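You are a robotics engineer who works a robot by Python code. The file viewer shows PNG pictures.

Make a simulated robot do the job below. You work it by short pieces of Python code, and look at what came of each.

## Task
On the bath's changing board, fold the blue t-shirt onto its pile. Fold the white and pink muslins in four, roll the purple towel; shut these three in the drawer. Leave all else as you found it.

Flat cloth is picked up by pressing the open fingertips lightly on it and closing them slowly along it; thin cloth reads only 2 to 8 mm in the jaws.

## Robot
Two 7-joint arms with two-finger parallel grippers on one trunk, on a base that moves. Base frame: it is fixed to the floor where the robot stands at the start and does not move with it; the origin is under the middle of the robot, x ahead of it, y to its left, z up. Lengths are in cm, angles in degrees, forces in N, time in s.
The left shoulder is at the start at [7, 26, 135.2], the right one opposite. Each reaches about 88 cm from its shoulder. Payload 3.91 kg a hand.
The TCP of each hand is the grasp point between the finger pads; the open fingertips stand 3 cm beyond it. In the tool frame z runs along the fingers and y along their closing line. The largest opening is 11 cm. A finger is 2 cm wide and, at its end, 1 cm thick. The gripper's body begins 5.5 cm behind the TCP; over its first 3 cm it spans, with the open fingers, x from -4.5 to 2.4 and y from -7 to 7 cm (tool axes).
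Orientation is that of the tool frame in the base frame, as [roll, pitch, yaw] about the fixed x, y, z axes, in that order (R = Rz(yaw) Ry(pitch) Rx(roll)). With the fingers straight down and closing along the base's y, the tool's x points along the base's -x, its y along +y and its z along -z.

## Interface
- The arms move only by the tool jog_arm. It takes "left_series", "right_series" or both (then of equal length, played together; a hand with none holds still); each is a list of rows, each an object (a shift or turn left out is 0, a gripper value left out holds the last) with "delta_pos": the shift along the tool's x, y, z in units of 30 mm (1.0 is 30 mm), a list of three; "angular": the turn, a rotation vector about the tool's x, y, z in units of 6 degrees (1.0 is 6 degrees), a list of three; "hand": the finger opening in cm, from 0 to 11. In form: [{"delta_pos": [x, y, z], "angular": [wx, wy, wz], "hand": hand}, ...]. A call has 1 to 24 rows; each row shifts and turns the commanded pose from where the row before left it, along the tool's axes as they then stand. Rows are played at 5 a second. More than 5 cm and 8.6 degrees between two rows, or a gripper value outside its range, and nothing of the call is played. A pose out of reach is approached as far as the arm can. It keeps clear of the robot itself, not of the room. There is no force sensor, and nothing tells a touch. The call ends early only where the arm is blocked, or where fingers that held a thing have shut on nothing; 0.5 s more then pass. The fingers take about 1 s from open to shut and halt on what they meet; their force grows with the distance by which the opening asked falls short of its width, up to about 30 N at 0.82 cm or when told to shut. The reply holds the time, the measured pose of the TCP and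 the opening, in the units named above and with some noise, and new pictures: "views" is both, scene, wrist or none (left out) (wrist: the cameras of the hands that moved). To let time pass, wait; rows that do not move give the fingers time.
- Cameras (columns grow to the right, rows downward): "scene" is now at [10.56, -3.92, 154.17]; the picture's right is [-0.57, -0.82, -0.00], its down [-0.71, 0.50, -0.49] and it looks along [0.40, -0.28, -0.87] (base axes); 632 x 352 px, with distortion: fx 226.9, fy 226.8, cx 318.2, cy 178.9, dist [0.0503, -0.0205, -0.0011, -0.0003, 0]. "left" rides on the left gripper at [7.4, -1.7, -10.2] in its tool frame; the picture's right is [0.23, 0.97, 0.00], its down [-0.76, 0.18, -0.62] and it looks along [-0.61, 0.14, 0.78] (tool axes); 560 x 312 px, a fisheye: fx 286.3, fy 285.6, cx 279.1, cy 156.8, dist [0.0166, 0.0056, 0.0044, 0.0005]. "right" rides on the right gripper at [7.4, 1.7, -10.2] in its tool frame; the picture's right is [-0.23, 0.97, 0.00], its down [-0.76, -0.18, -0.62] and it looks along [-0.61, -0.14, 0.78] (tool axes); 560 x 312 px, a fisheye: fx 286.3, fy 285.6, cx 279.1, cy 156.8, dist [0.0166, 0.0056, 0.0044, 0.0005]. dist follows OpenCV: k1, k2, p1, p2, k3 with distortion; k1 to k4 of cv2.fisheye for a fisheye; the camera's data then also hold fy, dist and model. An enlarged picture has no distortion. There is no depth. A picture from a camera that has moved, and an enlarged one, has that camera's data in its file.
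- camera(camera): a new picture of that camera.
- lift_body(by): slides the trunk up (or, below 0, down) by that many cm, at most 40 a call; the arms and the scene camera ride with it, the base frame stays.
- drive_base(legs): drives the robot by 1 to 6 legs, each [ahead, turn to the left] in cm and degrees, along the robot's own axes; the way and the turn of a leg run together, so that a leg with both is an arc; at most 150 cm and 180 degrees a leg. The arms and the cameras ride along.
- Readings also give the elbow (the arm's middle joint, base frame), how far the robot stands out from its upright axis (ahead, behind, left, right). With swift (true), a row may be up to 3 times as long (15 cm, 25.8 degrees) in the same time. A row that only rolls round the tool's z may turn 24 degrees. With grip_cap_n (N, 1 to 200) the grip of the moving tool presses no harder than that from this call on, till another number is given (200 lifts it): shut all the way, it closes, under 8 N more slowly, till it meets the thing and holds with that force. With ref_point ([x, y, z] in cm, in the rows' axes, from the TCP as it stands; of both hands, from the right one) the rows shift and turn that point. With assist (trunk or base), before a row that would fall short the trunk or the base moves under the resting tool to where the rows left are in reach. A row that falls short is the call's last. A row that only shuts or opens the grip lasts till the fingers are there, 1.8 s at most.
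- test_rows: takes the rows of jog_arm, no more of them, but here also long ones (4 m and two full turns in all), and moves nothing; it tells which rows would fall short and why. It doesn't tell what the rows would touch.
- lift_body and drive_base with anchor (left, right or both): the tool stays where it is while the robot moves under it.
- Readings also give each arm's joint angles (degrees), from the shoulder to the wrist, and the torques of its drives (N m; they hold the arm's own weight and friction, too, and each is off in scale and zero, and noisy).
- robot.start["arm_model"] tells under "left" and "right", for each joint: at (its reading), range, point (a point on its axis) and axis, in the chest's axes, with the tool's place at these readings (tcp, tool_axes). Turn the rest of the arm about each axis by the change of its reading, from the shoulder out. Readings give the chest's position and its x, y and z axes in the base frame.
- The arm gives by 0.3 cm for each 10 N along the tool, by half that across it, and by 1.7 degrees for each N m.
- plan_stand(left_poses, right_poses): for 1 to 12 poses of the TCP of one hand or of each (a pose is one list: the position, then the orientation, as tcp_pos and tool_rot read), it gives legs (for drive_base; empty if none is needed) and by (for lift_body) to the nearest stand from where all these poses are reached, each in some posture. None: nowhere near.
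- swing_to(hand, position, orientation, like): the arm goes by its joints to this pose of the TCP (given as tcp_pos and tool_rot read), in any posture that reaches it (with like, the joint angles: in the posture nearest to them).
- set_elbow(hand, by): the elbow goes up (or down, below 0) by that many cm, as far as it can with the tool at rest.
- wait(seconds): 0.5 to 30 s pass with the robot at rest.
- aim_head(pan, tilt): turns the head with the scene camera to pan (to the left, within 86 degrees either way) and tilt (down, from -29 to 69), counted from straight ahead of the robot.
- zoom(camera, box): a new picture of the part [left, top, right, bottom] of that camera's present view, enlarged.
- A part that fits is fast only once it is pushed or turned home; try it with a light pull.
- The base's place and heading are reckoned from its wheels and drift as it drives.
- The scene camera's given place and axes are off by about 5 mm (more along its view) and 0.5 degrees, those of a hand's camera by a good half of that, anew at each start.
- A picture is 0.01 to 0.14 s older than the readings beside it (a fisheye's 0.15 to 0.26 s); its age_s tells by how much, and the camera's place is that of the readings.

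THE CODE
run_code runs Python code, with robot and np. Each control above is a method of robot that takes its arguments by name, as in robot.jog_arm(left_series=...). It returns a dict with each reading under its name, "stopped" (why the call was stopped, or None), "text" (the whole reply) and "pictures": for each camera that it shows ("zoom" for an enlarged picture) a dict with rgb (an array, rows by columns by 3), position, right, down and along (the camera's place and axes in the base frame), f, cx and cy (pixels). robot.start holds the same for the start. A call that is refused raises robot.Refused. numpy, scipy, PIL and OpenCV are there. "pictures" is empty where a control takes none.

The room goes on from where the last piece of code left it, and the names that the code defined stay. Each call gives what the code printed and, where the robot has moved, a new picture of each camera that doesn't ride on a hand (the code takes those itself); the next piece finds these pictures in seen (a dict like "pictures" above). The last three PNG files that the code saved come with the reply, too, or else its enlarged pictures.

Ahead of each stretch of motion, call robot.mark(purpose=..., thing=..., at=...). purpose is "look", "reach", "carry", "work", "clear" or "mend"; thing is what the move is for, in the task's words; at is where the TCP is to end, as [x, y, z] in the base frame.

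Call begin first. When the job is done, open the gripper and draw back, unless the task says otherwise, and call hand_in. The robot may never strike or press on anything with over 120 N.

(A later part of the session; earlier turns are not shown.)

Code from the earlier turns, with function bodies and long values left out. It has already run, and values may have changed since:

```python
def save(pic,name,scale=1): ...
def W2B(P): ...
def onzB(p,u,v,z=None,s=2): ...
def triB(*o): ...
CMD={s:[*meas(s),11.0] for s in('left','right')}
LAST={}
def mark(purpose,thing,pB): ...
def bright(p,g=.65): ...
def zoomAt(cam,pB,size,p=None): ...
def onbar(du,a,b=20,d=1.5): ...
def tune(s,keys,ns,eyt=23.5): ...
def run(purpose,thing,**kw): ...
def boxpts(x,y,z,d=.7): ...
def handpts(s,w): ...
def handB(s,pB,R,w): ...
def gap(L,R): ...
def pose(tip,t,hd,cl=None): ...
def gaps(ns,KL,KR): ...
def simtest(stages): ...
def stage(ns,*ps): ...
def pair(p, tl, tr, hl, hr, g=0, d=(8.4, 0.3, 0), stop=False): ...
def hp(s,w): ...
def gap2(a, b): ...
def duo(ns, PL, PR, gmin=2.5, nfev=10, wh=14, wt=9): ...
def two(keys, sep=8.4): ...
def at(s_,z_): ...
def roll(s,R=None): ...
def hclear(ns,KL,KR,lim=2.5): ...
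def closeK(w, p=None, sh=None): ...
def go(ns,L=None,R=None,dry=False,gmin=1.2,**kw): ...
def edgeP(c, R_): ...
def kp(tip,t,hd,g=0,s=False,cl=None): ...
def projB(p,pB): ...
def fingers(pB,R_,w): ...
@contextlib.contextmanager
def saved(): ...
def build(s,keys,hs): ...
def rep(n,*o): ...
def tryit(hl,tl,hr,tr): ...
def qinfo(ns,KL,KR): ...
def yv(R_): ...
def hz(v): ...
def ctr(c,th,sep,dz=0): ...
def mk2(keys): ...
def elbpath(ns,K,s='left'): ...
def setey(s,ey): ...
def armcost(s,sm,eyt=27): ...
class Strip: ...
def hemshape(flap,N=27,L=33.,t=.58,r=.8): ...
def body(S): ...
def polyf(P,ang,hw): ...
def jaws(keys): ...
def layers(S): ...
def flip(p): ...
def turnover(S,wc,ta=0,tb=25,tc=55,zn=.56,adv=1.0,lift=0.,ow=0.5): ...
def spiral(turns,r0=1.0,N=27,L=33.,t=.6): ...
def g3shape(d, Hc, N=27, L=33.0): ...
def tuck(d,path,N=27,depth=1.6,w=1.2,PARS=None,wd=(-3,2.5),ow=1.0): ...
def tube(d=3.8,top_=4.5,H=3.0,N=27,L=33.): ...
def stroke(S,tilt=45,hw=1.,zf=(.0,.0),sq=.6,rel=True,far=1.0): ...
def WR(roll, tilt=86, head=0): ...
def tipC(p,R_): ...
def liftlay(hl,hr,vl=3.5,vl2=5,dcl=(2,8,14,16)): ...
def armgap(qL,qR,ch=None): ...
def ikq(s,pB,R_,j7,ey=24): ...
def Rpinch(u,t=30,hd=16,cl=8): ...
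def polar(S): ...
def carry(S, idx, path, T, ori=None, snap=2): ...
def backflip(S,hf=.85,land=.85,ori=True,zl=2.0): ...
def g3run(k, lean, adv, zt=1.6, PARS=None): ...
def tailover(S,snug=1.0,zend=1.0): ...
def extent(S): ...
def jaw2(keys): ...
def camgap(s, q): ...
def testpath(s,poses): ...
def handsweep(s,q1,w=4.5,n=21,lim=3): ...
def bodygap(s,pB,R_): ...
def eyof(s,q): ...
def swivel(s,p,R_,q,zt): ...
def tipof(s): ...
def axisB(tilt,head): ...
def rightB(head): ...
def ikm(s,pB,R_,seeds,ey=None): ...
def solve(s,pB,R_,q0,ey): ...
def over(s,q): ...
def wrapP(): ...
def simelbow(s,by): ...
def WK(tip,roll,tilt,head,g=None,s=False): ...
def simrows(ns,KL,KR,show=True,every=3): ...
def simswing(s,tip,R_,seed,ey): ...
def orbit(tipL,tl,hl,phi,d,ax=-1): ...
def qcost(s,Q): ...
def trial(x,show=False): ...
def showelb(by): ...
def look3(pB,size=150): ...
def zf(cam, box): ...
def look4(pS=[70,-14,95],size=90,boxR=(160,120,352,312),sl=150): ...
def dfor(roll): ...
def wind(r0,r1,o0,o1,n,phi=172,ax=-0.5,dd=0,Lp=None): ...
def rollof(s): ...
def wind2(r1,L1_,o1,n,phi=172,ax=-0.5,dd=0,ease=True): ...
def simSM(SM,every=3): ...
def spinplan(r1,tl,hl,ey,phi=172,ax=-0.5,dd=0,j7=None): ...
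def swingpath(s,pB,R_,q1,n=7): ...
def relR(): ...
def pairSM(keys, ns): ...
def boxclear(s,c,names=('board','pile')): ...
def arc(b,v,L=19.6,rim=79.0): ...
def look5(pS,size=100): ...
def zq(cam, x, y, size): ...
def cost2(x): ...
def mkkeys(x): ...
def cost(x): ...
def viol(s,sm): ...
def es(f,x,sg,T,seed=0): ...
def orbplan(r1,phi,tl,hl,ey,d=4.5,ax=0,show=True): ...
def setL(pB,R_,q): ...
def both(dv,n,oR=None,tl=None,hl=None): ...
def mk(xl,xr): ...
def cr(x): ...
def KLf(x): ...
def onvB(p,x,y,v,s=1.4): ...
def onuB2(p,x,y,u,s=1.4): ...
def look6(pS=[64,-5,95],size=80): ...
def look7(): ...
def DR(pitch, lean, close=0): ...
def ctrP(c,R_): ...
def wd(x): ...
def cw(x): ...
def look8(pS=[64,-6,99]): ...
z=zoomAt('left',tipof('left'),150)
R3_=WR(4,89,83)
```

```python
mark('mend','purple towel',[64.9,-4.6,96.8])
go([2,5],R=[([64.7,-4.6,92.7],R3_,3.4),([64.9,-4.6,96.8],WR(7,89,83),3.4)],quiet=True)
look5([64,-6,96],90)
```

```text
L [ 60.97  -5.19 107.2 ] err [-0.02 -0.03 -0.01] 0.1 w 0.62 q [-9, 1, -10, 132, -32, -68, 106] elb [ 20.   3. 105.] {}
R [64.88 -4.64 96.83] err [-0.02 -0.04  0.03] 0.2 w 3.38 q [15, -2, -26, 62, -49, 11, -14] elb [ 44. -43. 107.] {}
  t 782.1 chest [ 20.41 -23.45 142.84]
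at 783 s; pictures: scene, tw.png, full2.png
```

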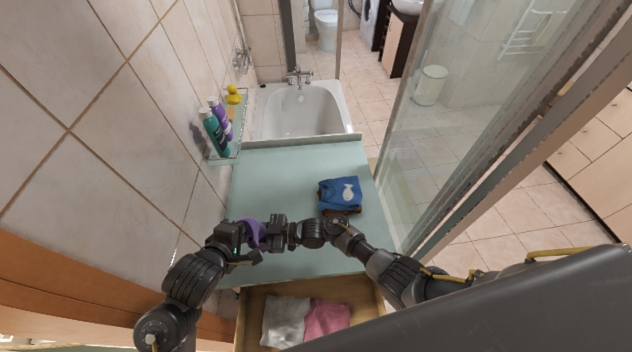

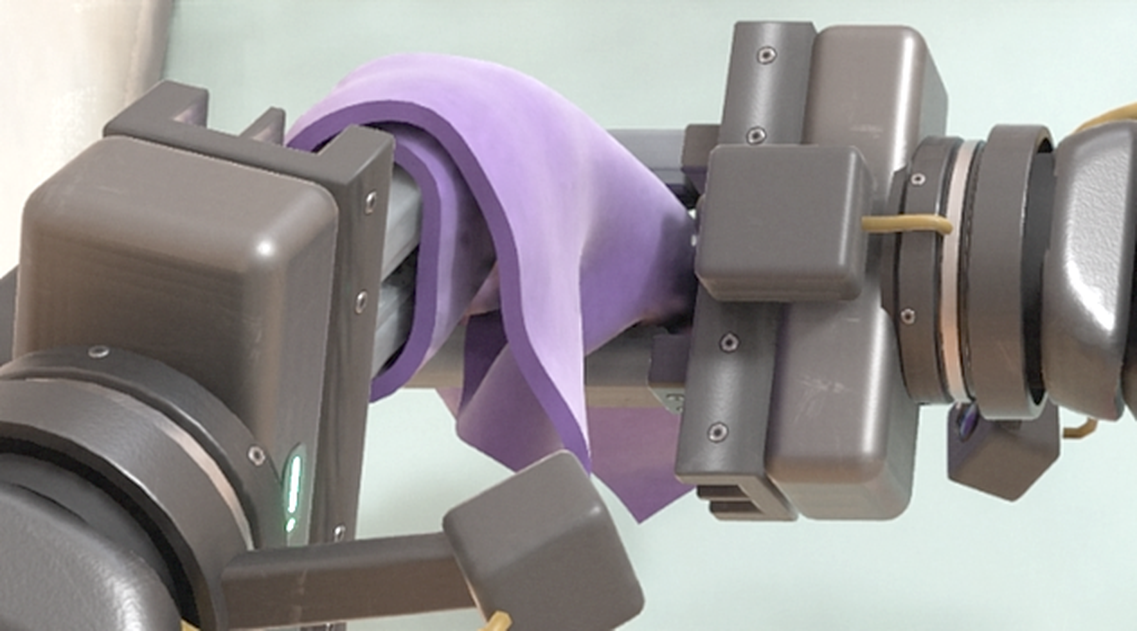

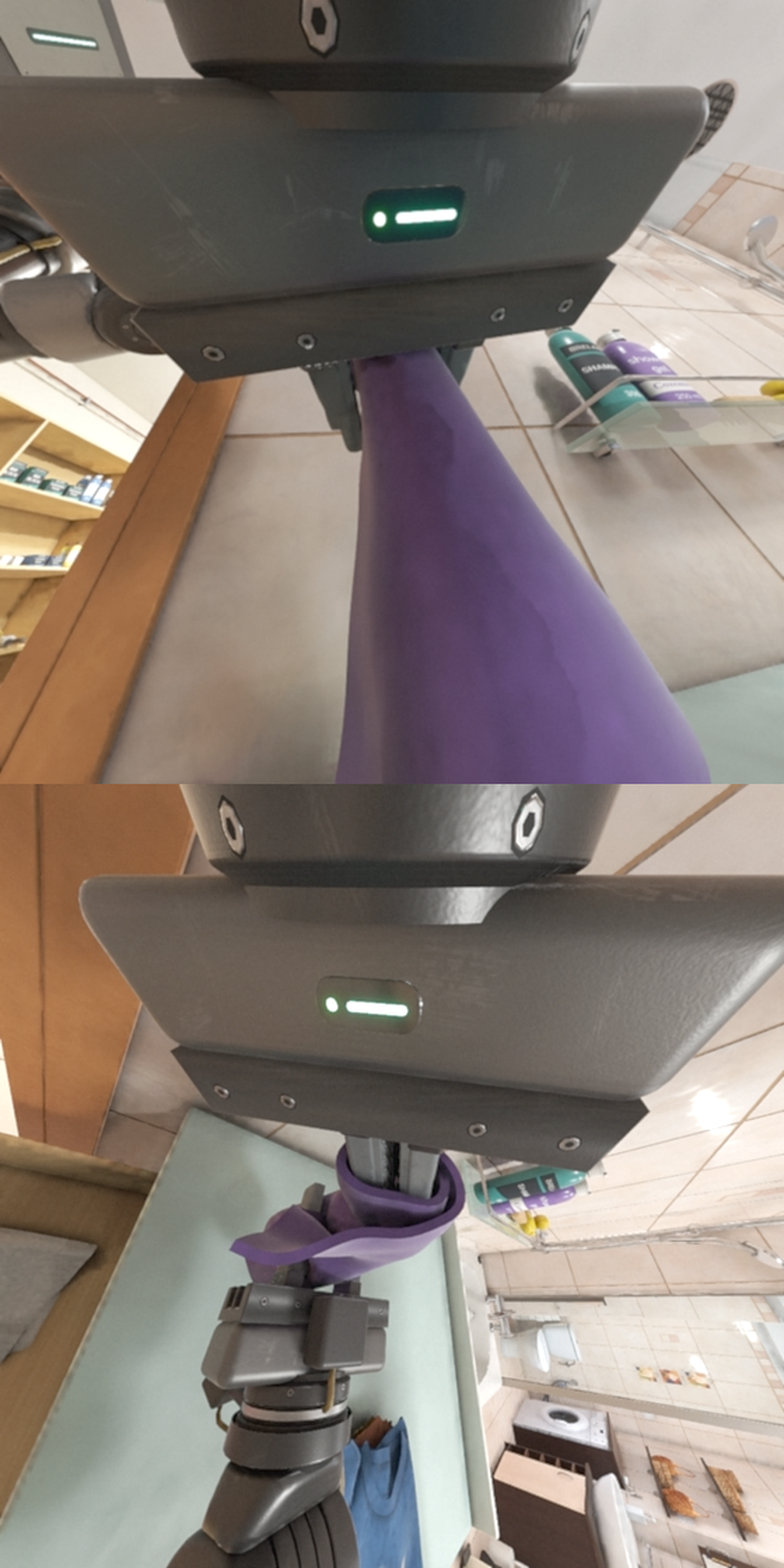

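```python
z=zoomAt('left',[62,-6,99],200);save(bright(z,.55),'zl.png',1.8)
z2=zoomAt('scene',[62,-6,99],55);save(bright(z2,.6),'zs.png',1.8)
```

```text
at 783 s; pictures: zl.png, zs.png
```

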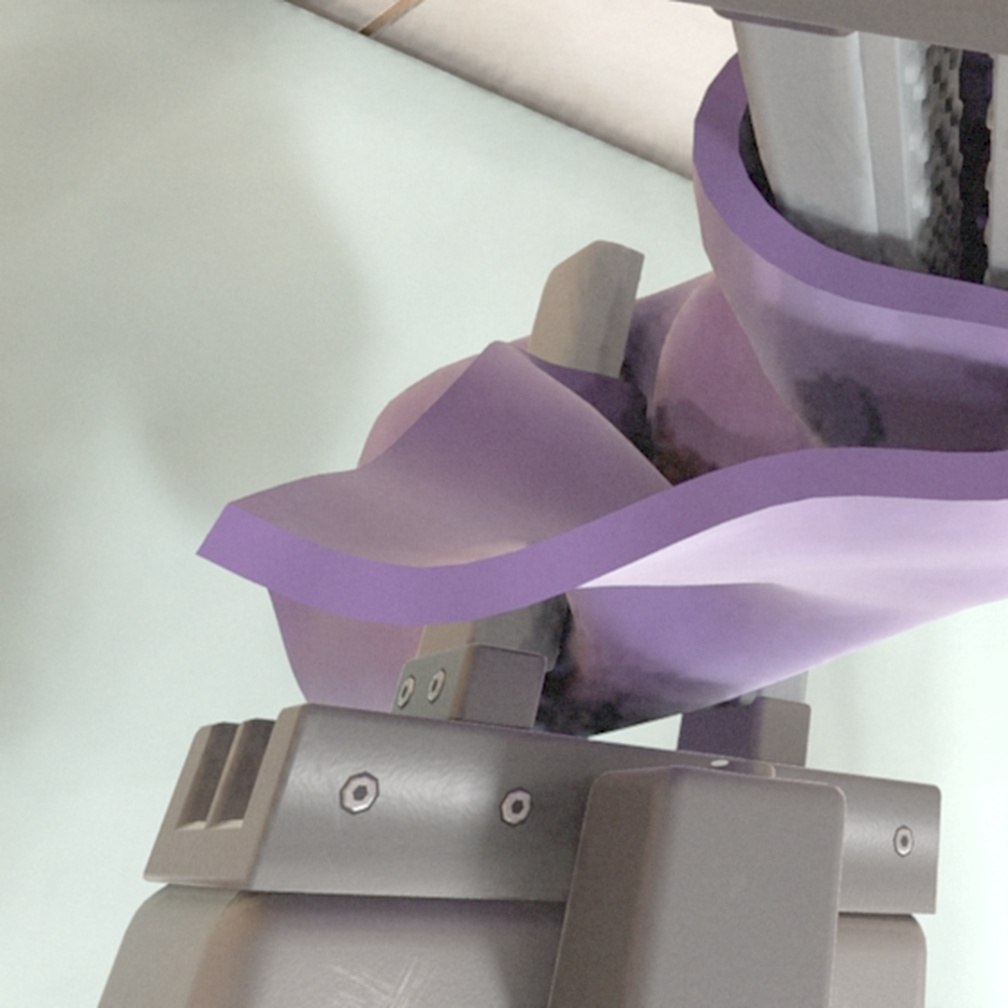

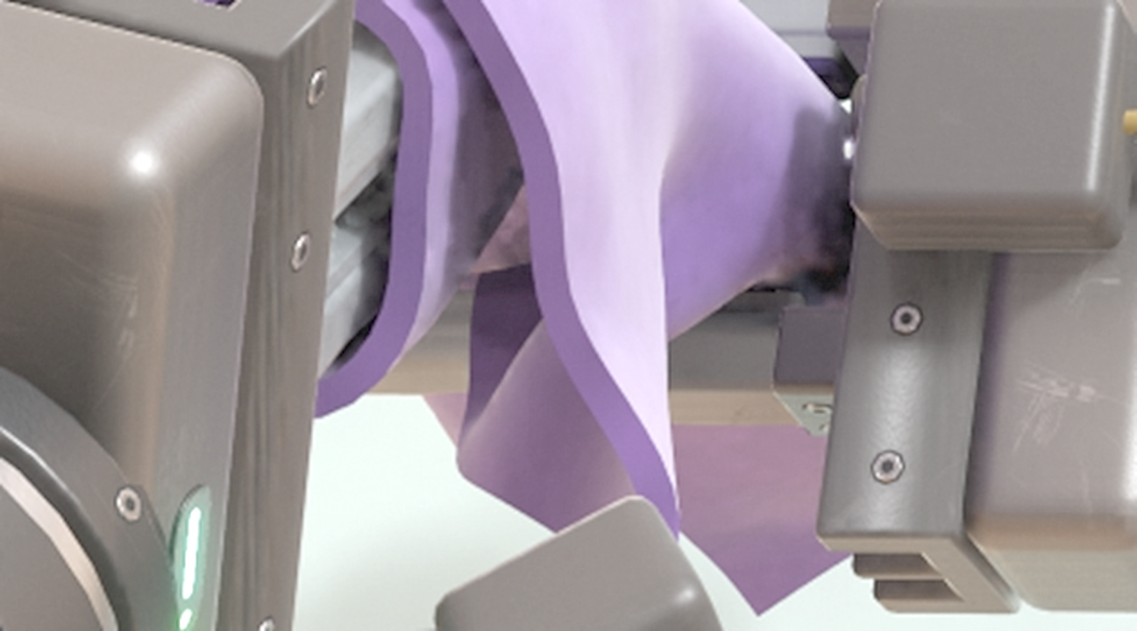

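```python
mark('mend','purple towel',[64.5,-4.6,95.2])
KL=[WK([63.3,-5.8,105.4],97,53,-15.5,0.62),WK([63.3,-5.8,105.4],112,53,-15.5,0.62)]
KR=[([64.6,-4.6,95.0],WR(5,89,83),6.5),([64.3,-4.6,95.2],WR(5,89,83),9.5)]
with saved(): simrows([4,4],KL,KR,every=4)
go([4,4],L=KL,R=KR,quiet=True)
look5([64,-6,96],90)
z=zoomAt('left',[62,-6,99],240);save(bright(z,.55),'zl.png',1.5)
```

```text
3 L[-9, 2, -11, 132, -32, -68, 118] m7 el[20, 3, 105] R[16, -2, -26, 57, -49, 14, -15] m4 el[44, -43, 107] d14.1 ax10.7 gap6.5 arm11.7
   7 L[-9, 2, -11, 132, -32, -68, 133] m7 el[20, 3, 105] R[15, -2, -26, 58, -49, 14, -15] m4 el[44, -43, 107] d13.8 ax10.3 gap6.3 arm11.0
   {'left': (0.01, {}), 'right': (0.01, {})} steps [(0.0, 4.5), (0.6, 0.7)]
L [ 60.96  -5.22 107.2 ] err [-0.03 -0.06 -0.01] 0.2 w 0.62 q [-9, 2, -11, 132, -32, -68, 134] elb [ 20.   4. 105.] {}
R [64.34 -4.65 95.19] err [ 0.04 -0.05 -0.01] 0.3 w 9.48 q [16, -2, -27, 58, -49, 14, -15] elb [ 44. -43. 107.] {}
  t 784.9 chest [ 20.39 -23.52 142.85]
at 786 s; pictures: scene, tw.png, full2.png, zl.png
```

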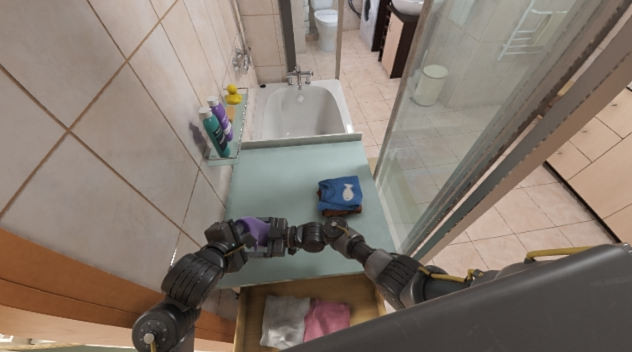

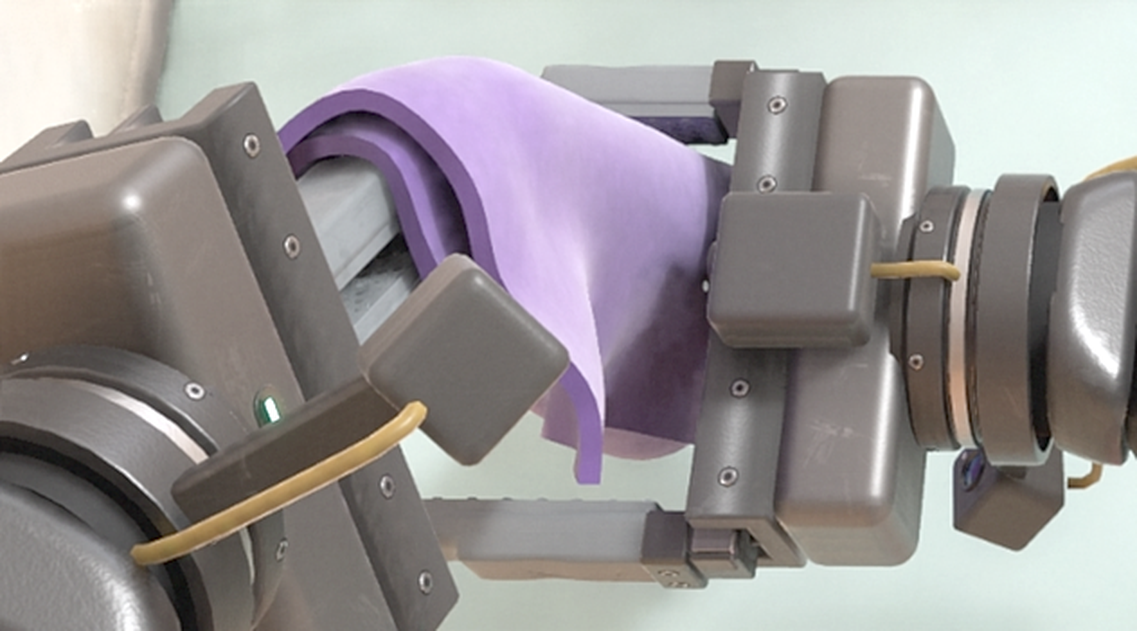

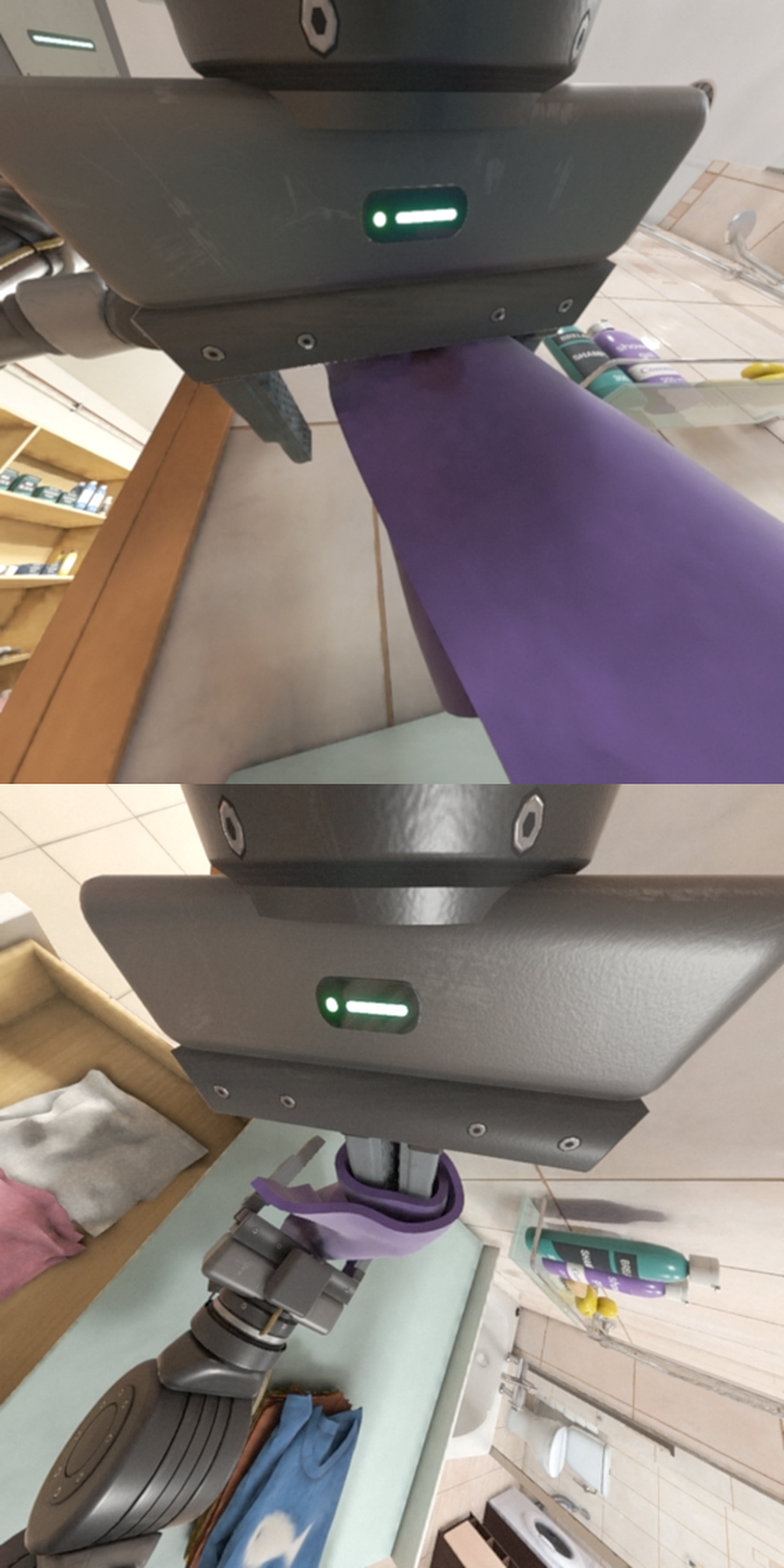

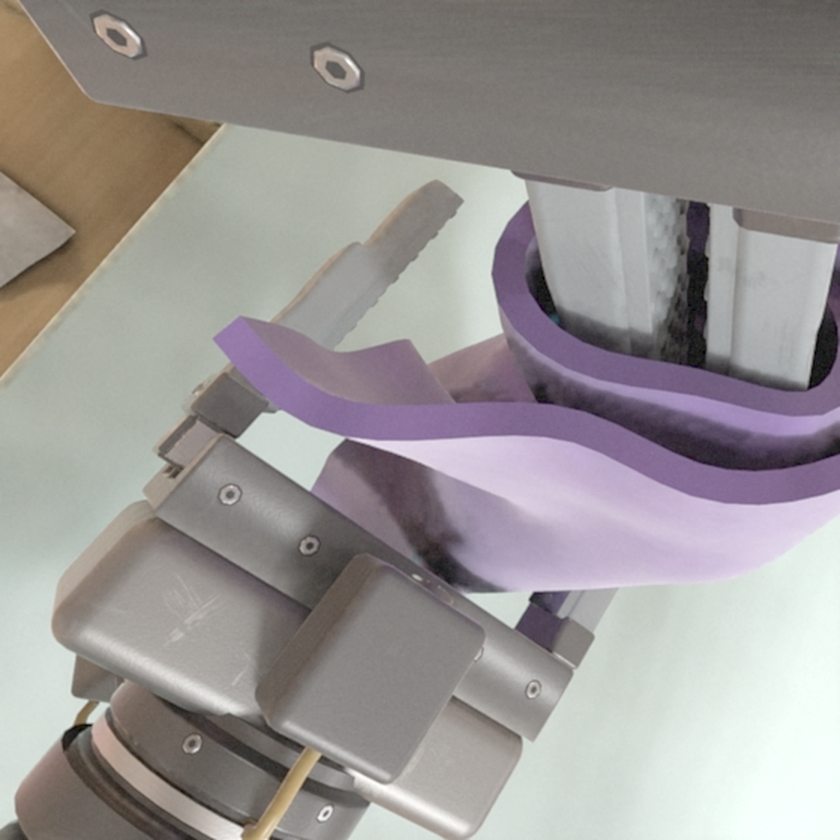

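```python
print([ (j['range']) for j in robot.start['arm_model']['left']['joints']] if 'joints' in robot.start['arm_model']['left'] else robot.start['arm_model']['left'].keys())
zs=zoomAt('scene',[62.5,-8,97],50);save(bright(zs,.6),'zs.png',1.8);LAST['zs']=zs
LAST['zl']=z
zr=flip(zoomAt('right',[63,-8,94],260));LAST['zr']=zr;save(bright(zr,.5),'zr.png',1.6)
```

```text
dict_keys(['at', 'range', 'point', 'axis', 'slides', 'tcp', 'tool_axes'])
at 786 s; pictures: zs.png, zr.png
```

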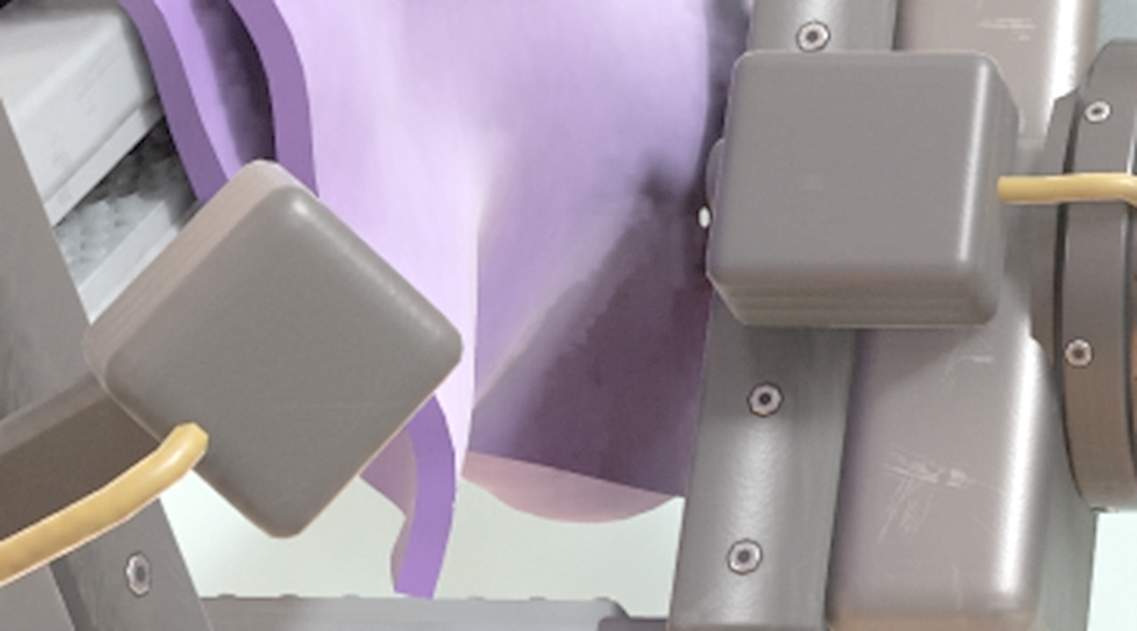

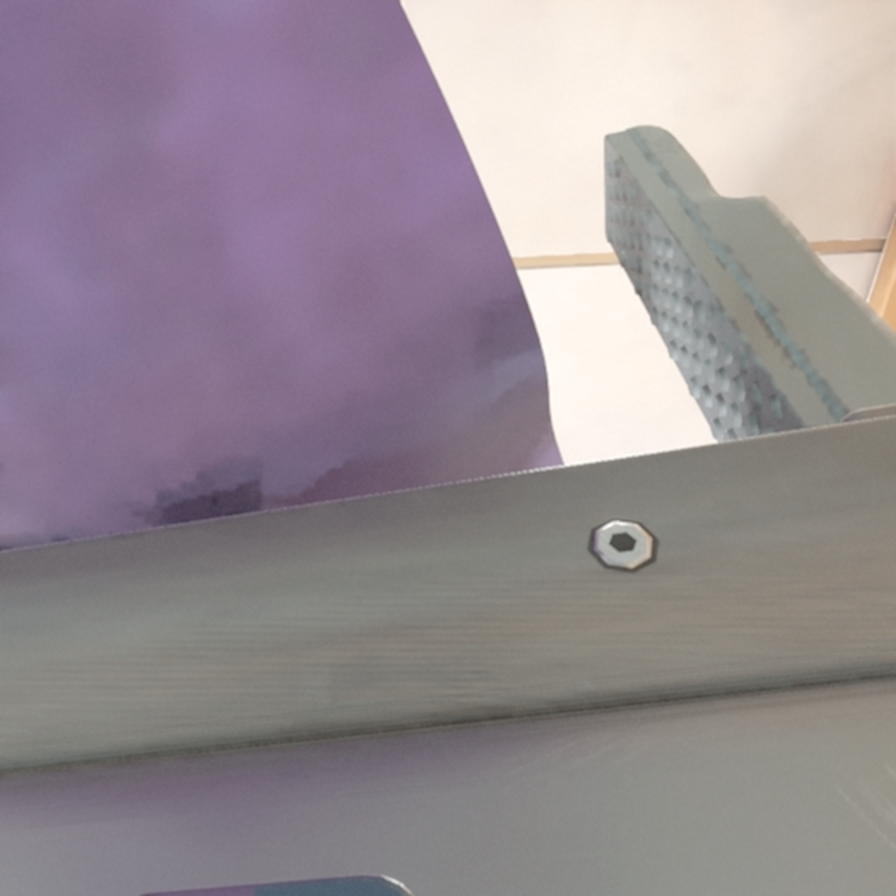

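```python
print(robot.start['arm_model']['left']['range'])
zs=LAST['zs'];zl=LAST['zl'];fr=LAST['fr']
print('top corner',triB((zs,412,595,1.8),(zl,228,338,1.5)))
print('kink',triB((LAST['s'],543,436,1.8),(zl,410,342,1.5)))
for zz in (92,94,96,98,100,102):
    print(zz,'scene edge',onzB(zs,470,452,zz,1.8).round(1),onzB(zs,680,495,zz,1.8).round(1),'R edge',onzB(fr,330,368,zz,1.4).round(1), 'Ledge',onzB(zl,450,400,zz,1.5).round(1),onzB(zl,340,442,zz,1.5).round(1))
for (x,y) in [(330,368),(350,440),(385,515),(440,630),(515,784)]:
    print((x,y),[onvB(fr,x,y,v).tolist() for v in(-8,-9.5,-11)])
print('foot inner',[onvB(fr,455,715,v).tolist() for v in(-4,-5.5,-7)],[onzB(zs,580,522,zz,1.8).round(1).tolist() for zz in(84,86,90,95)])
print('palm v',W2B(CMD['right'][0]-5.5*CMD['right'][1][:,2]).round(1))
```

```text
[[-66.0, 170.0], [-23.0, 147.0], [-147.0, 147.0], [2.0, 144.0], [-84.0, 84.0], [-115.0, 115.0], [-172.0, 172.0]]
top corner (array([ 55.59,  -8.5 , 105.76]), array([0.17, 0.17]))
kink (array([61.11, -5.47, 95.26]), array([0.11, 0.11]))
92 scene edge [62.9 -5.5 92. ] [62.  -8.5 92. ] R edge [ 61.9 -10.5  92. ] Ledge [64.3 -5.6 92. ] [62.  -8.3 92. ]
94 scene edge [62.1 -6.  94. ] [61.2 -8.9 94. ] R edge [61.7 -8.4 94. ] Ledge [63.4 -5.9 94. ] [61.4 -8.4 94. ]
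96 scene edge [61.2 -6.5 96. ] [60.3 -9.3 96. ] R edge [61.5 -6.3 96. ] Ledge [62.6 -6.2 96. ] [60.7 -8.6 96. ]
98 scene edge [60.4 -7.  98. ] [59.5 -9.7 98. ] R edge [61.3 -4.1 98. ] Ledge [61.8 -6.6 98. ] [60.1 -8.7 98. ]
100 scene edge [ 59.5  -7.5 100. ] [ 58.7 -10.1 100. ] R edge [ 61.1  -2.  100. ] Ledge [ 60.9  -6.9 100. ] [ 59.4  -8.8 100. ]
102 scene edge [ 58.7  -8.  102. ] [ 57.9 -10.6 102. ] R edge [ 60.8   0.1 102. ] Ledge [ 60.1  -7.2 102. ] [ 58.8  -8.9 102. ]
(330, 368) [[61.7, -8.0, 94.4], [61.8, -9.5, 93.0], [62.0, -11.0, 91.5]]
(350, 440) [[62.3, -8.0, 91.4], [62.3, -9.5, 90.7], [62.3, -11.0, 89.9]]
(385, 515) [[63.1, -8.0, 89.3], [62.9, -9.5, 89.0], [62.8, -11.0, 88.7]]
(440, 630) [[64.0, -8.0, 87.0], [63.6, -9.5, 87.3], [63.2, -11.0, 87.5]]
(515, 784) [[64.7, -8.0, 85.1], [64.2, -9.5, 85.8], [63.7, -11.0, 86.5]]
foot inner [[65.0, -4.0, 84.7], [64.6, -5.5, 85.2], [64.2, -7.0, 85.6]] [[65.0, -5.3, 84.0], [64.2, -5.7, 86.0], [62.6, -6.6, 90.0], [60.5, -7.8, 95.0]]
palm v [ 63.6 -10.1  95.3]
at 786 s; pictures: none, as the robot has not moved
```

```python
mark('mend','purple towel',[64.2,-7.0,95.6])
KL=[WK([63.3,-5.8,105.4],142,53,-15.5,0.62)]
KR=[([64.2,-7.0,95.6],WR(5,89,83),10.0)]
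with saved(): simrows([6],KL,KR,every=3)
go([6],L=KL,R=KR,quiet=True)
look5([64,-6,96],90)
z=zoomAt('left',[62,-6,99],280);LAST['zl']=z;save(bright(z,.55),'zl.png',1.5)
```

```text
2 L[-9, 2, -11, 132, -32, -68, 149] m7 el[20, 4, 105] R[14, -1, -26, 61, -50, 13, -14] m4 el[43, -44, 107] d13.4 ax10.4 gap6.8 arm11.2
   5 L[-9, 2, -11, 132, -32, -68, 164] m7 el[20, 4, 105] R[13, 0, -25, 63, -50, 13, -13] m5 el[43, -45, 107] d13.0 ax10.5 gap7.5 arm11.4
   {'left': (0.01, {}), 'right': (0.01, {})} steps [(0.0, 6.3), (0.5, 0.0)]
L [ 60.96  -5.16 107.22] err [-0.03  0.    0.01] 0.3 w 0.6 q [-10, 0, -10, 132, -33, -68, 162] elb [ 20.   3. 105.] {}
R [64.23 -6.95 95.59] err [ 0.03  0.05 -0.01] 0.2 w 10.07 q [13, 0, -25, 63, -50, 13, -13] elb [ 43. -45. 107.] {}
  t 788.2 chest [ 20.43 -23.41 142.85]
at 790 s; pictures: scene, tw.png, full2.png, zl.png
```

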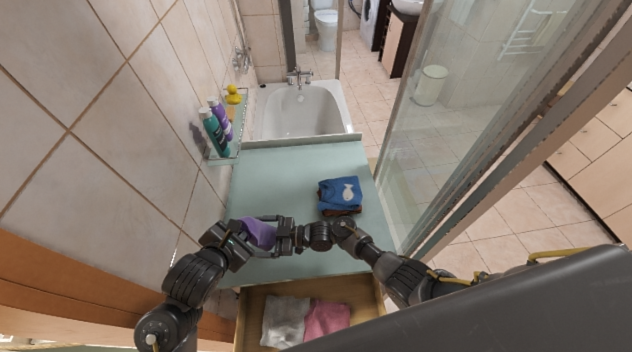

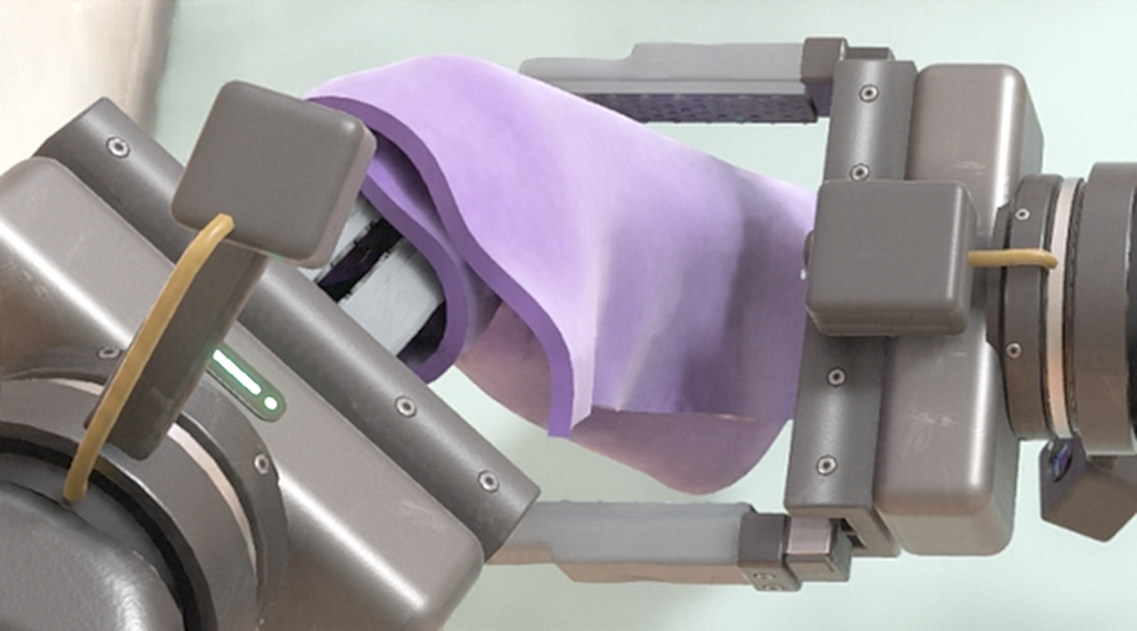

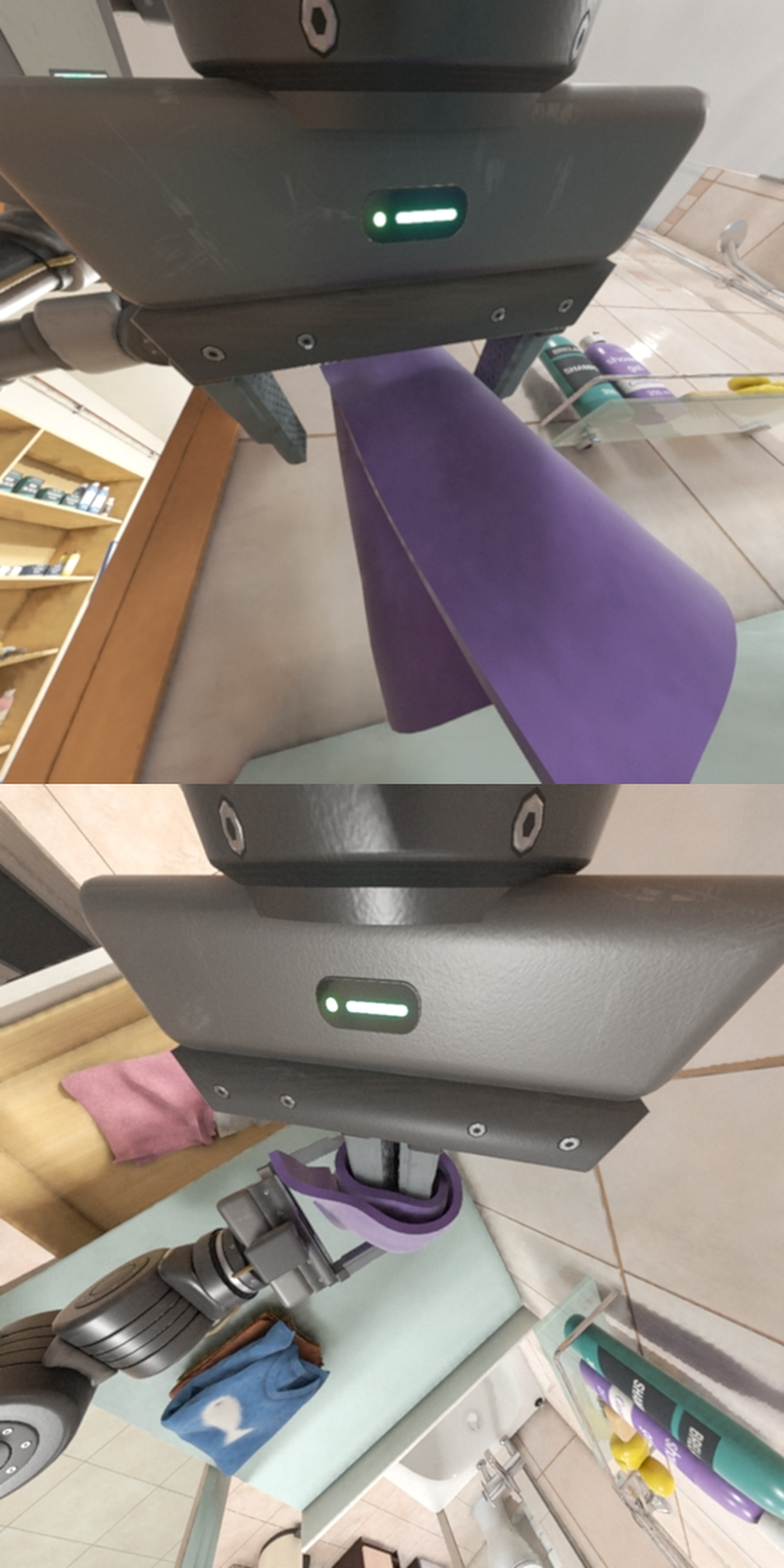

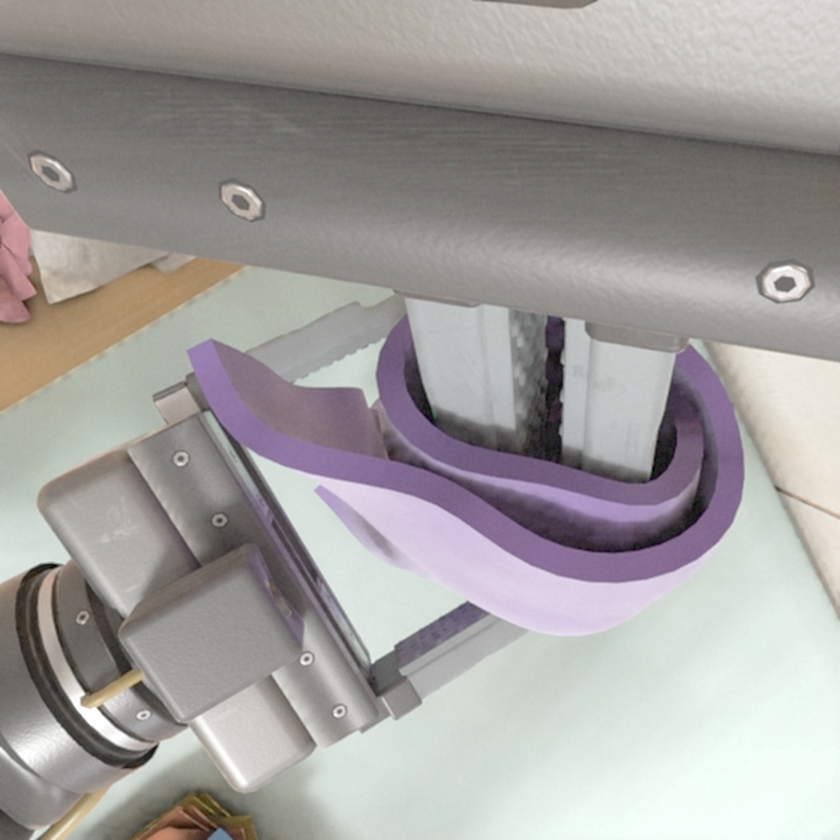

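```python
zs=LAST['s'];zl=LAST['zl'];fr=LAST['fr']
def rayB(p,x,y,s):
    c=W2B(np.array(p['position']));d=W2B(np.array(p['along'])+np.array(p['right'])*(x/s-p['cx'])/p['f']+np.array(p['down'])*(y/s-p['cy'])/p['f']);return c,d/np.linalg.norm(d)
def curve3(pa,A,sa,pb,B,sb):
    # points of polyline A (picture pa) that lie on polyline B (picture pb)
    out=[];B=np.array(B,float);t=np.linspace(0,len(B)-1,300);Bd=np.c_[np.interp(t,range(len(B)),B[:,0]),np.interp(t,range(len(B)),B[:,1])]
    for a in A:
        c,d=rayB(pa,*a,sa);best=(9,None)
        for b in Bd:
            c2,d2=rayB(pb,*b,sb);M=np.c_[d,-d2];ts=np.linalg.lstsq(M,c2-c,rcond=None)[0];e=np.linalg.norm(M@ts-(c2-c))
            if e<best[0]: best=(e,c+d*ts[0])
        out.append((best[1].round(1).tolist(),round(best[0],2)))
    return out
print('edge',curve3(fr,[(325,365),(345,425),(400,535),(490,700),(545,784)],1.4,zs,[(590,408),(680,413),(760,420),(900,430),(1050,440)],1.8))
print('top corner',triB((zs,560,436,1.8),(zl,202,345,1.5)))
for zz in (84,88,92,96):
    print(zz,'core near',onzB(zs,700,493,zz,1.8).round(1),onzB(zs,600,452,zz,1.8).round(1),onzB(zs,520,410,zz,1.8).round(1),'far',onzB(zs,700,152,zz,1.8).round(1),onzB(zs,800,187,zz,1.8).round(1))
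print('core near R',[[onvB(fr,x,y,v).tolist() for v in(-4.5,-6,-7.5)] for x,y in[(335,420),(392,728)]])
print('far R',[[onvB(fr,x,y,v).tolist() for v in(-5,-7,-9)] for x,y in[(445,350),(490,395),(733,610)]])
print('foot corner',[onzB(zl,318,487,zz,1.5).round(1).tolist() for zz in(84,86,88)])
```

```text
edge [([61.6, -12.3, 93.1], np.float64(0.0)), ([61.9, -6.5, 94.6], np.float64(0.11)), ([64.1, -5.4, 89.7], np.float64(0.0)), ([64.2, -11.4, 86.8], np.float64(0.0)), ([63.7, -13.4, 86.9], np.float64(0.0))]
top corner (array([ 56.32,  -9.07, 107.04]), array([0.13, 0.13]))
84 core near [63.8 -7.1 84. ] [65.2 -4.3 84. ] [66.7 -1.9 84. ] far [74.3 -6.7 84. ] [72.8 -9.7 84. ]
88 core near [62.2 -7.9 88. ] [63.6 -5.2 88. ] [65. -3. 88.] far [72.2 -7.6 88. ] [ 70.8 -10.4  88. ]
92 core near [60.6 -8.7 92. ] [62.  -6.2 92. ] [63.3 -4.1 92. ] far [70.1 -8.4 92. ] [ 68.8 -11.1  92. ]
96 core near [59.1 -9.6 96. ] [60.3 -7.1 96. ] [61.6 -5.2 96. ] far [68.  -9.2 96. ] [ 66.7 -11.8  96. ]
core near R [[[61.3, -4.5, 96.1], [61.4, -6.0, 95.2], [61.5, -7.5, 94.3]], [[63.2, -4.5, 84.6], [63.0, -6.0, 85.1], [62.9, -7.5, 85.6]]]
far R [[[69.6, -5.0, 101.6], [68.4, -7.0, 99.4], [67.1, -9.0, 97.2]], [[71.6, -5.0, 97.1], [70.0, -7.0, 95.7], [68.5, -9.0, 94.3]], [[78.1, -5.0, 85.2], [75.5, -7.0, 85.8], [72.8, -9.0, 86.3]]]
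foot corner [[65.4, -12.6, 84.0], [64.9, -12.3, 86.0], [64.3, -12.0, 88.0]]
at 790 s; pictures: none, as the robot has not moved
```

```python
mark('reach','purple towel',[65.0,-4.4,96.4])
Rg_=WR(8,89,83)
KR=[([65.6,-6.6,96.4],Rg_,8.6),([65.8,-4.6,96.4],Rg_,7.2),([65.3,-4.3,96.4],Rg_,3.5),([65.1,-4.3,96.4],Rg_,1.4)]
with saved(): simrows([3,4,4,4],None,KR,every=5)
go([3,4,4,4],R=KR,quiet=True)
look5([64,-6,96],90)
z=zoomAt('left',[62,-6,99],280);LAST['zl']=z;save(bright(z,.55),'zl.png',1.5)
```

```text
4 L R[16, -1, -26, 61, -49, 13, -15] m5 el[44, -44, 107] d13.1 ax10.9 gap6.3 arm10.9
   9 L R[16, -2, -27, 60, -48, 13, -15] m4 el[44, -43, 107] d13.2 ax10.4 gap5.5 arm10.2
  14 L R[16, -2, -27, 60, -48, 13, -15] m4 el[44, -43, 107] d13.1 ax10.2 gap5.4 arm10.1
   {'left': (0.0, {}), 'right': (0.01, {})} steps [(0.0, 0.0), (0.7, 1.3)]
L [ 60.97  -5.16 107.2 ] err [-0.02 -0.   -0.01] 0.3 w 0.6 q [-10, 0, -10, 132, -32, -68, 162] elb [ 20.   2. 105.] {}
R [65.19 -4.25 96.41] err [0.09 0.05 0.01] 0.2 w 1.77 q [16, -2, -27, 60, -48, 13, -15] elb [ 44. -43. 107.] {}
  t 793.4 chest [ 20.42 -23.44 142.85]
at 794 s; pictures: scene, tw.png, full2.png, zl.png
```

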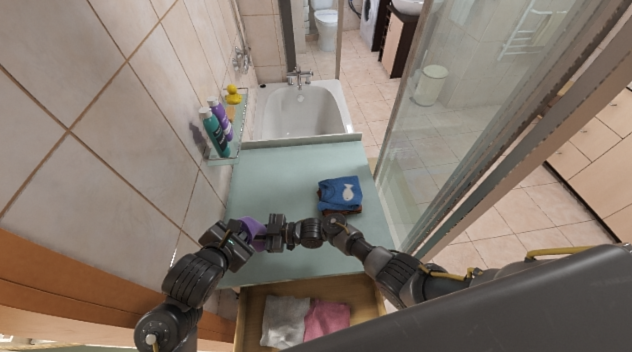

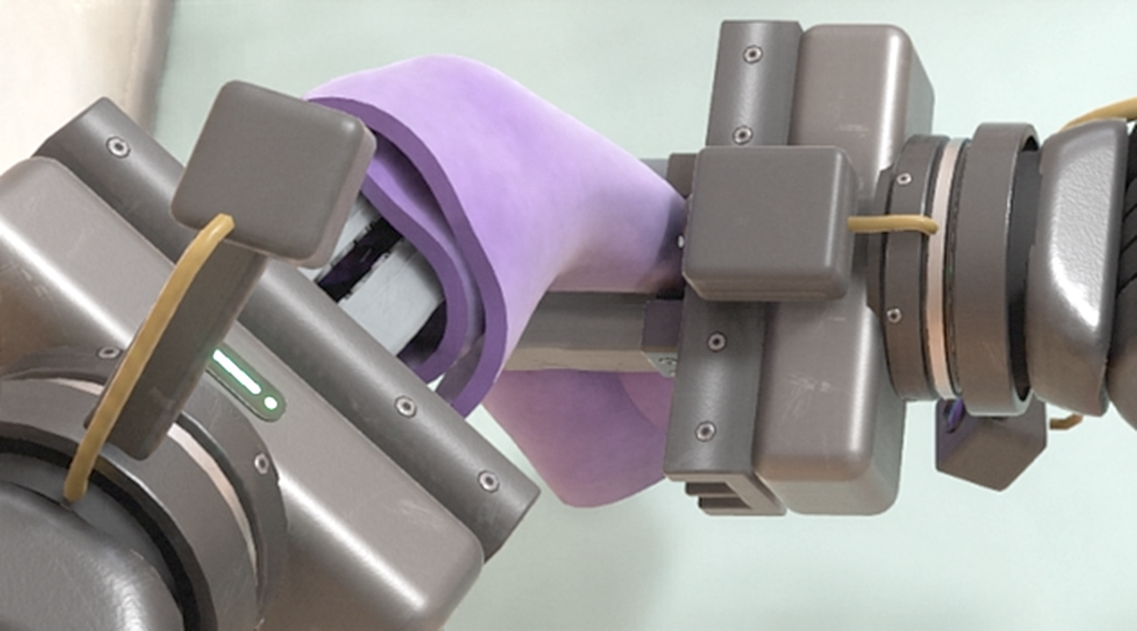

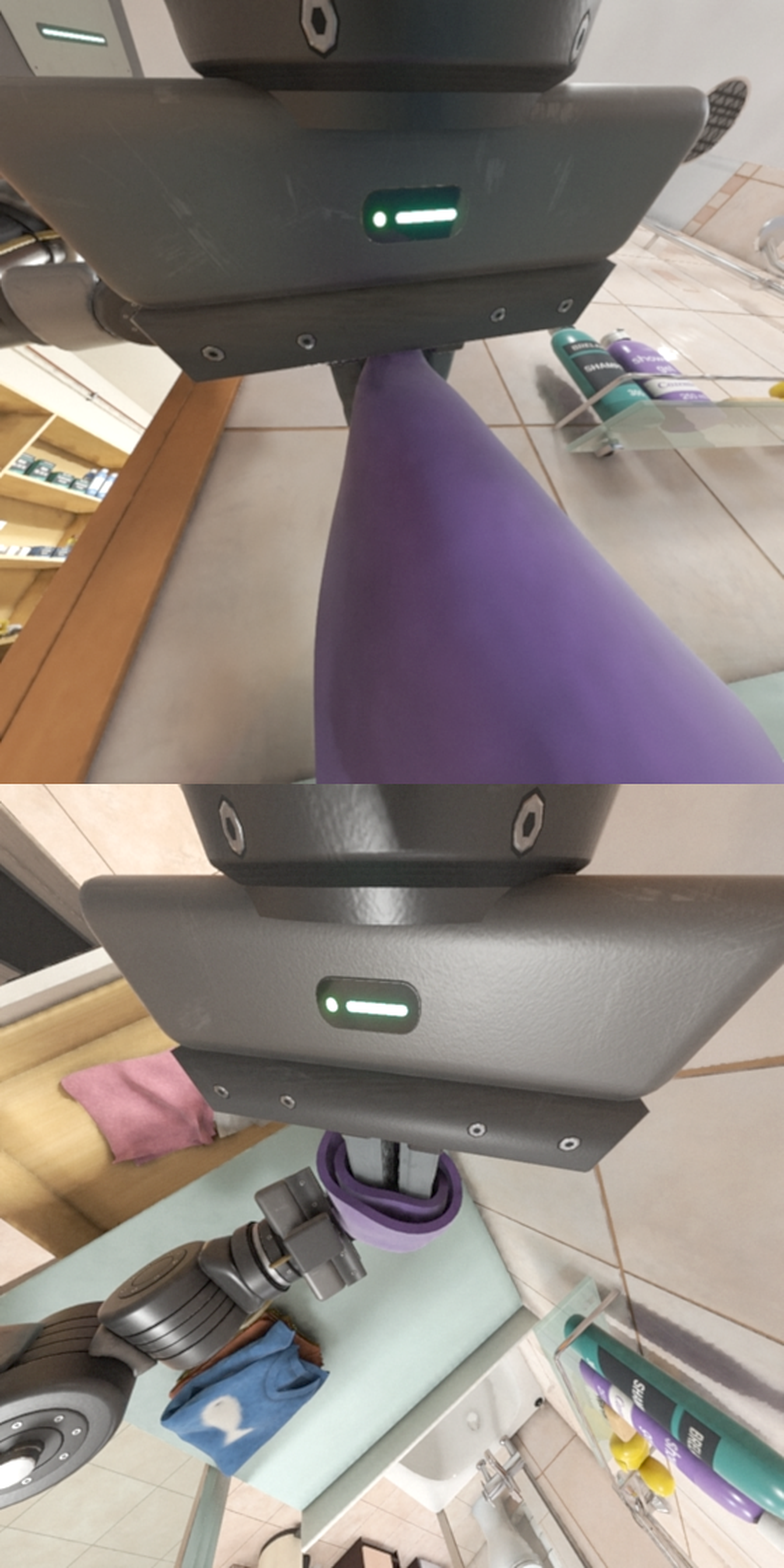

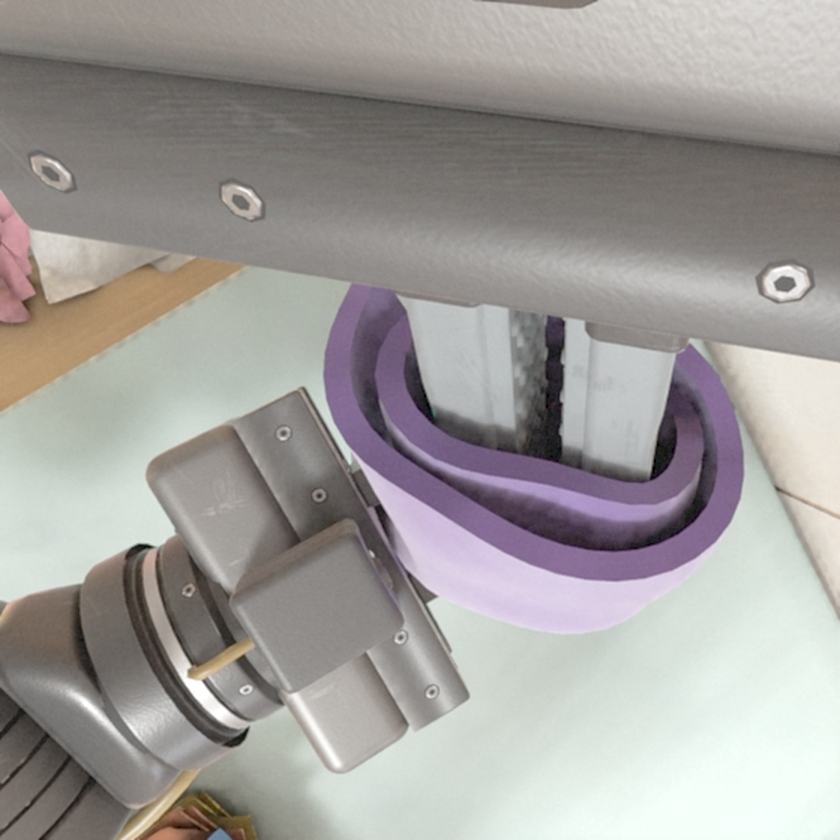

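```python
mark('clear','purple towel',[68.6,-5.2,95.6])
KL=[WK([63.2,-5.8,105.5],122,53,-15.5,0.62),WK([62.9,-5.7,105.7],105,53,-15.5,0.62)]
KR=[([66.9,-4.7,96.4],WR(18,89,83),1.4),([68.6,-5.2,95.6],WR(26,89,83),1.4)]
with saved(): simrows([4,4],KL,KR,every=4)
go([4,4],L=KL,R=KR,quiet=True)
look5([64,-6,98],90)
z=zoomAt('left',[63,-6,103],280);LAST['zl']=z;save(bright(z,.55),'zl.png',1.5)
```

```text
3 L[-9, 1, -10, 133, -34, -68, 144] m7 el[20, 3, 105] R[19, -1, -30, 58, -46, 16, -23] m5 el[46, -43, 108] d14.0 ax11.8 gap6.2 arm11.9
   7 L[-9, 2, -10, 133, -35, -68, 129] m7 el[20, 4, 105] R[23, 0, -33, 52, -45, 21, -30] m6 el[48, -43, 109] d15.8 ax14.0 gap7.9 arm14.7
   {'left': (0.01, {'wall': (3.3, 9)}), 'right': (0.01, {})} steps [(0.1, 5.8), (0.6, 2.9)]
L [ 60.63  -5.1  107.57] err [ 0.04 -0.04  0.06] 0.2 w 0.6 q [-8, 4, -11, 133, -36, -68, 132] elb [ 20.   5. 105.] {'wall': (3.0, 9)}
R [68.64 -5.27 95.6 ] err [ 0.04 -0.07  0.  ] 0.1 w 1.77 q [23, 0, -33, 52, -45, 21, -30] elb [ 48. -43. 109.] {}
  t 795.7 chest [ 20.38 -23.49 142.85]
at 796 s; pictures: scene, tw.png, full2.png, zl.png
```

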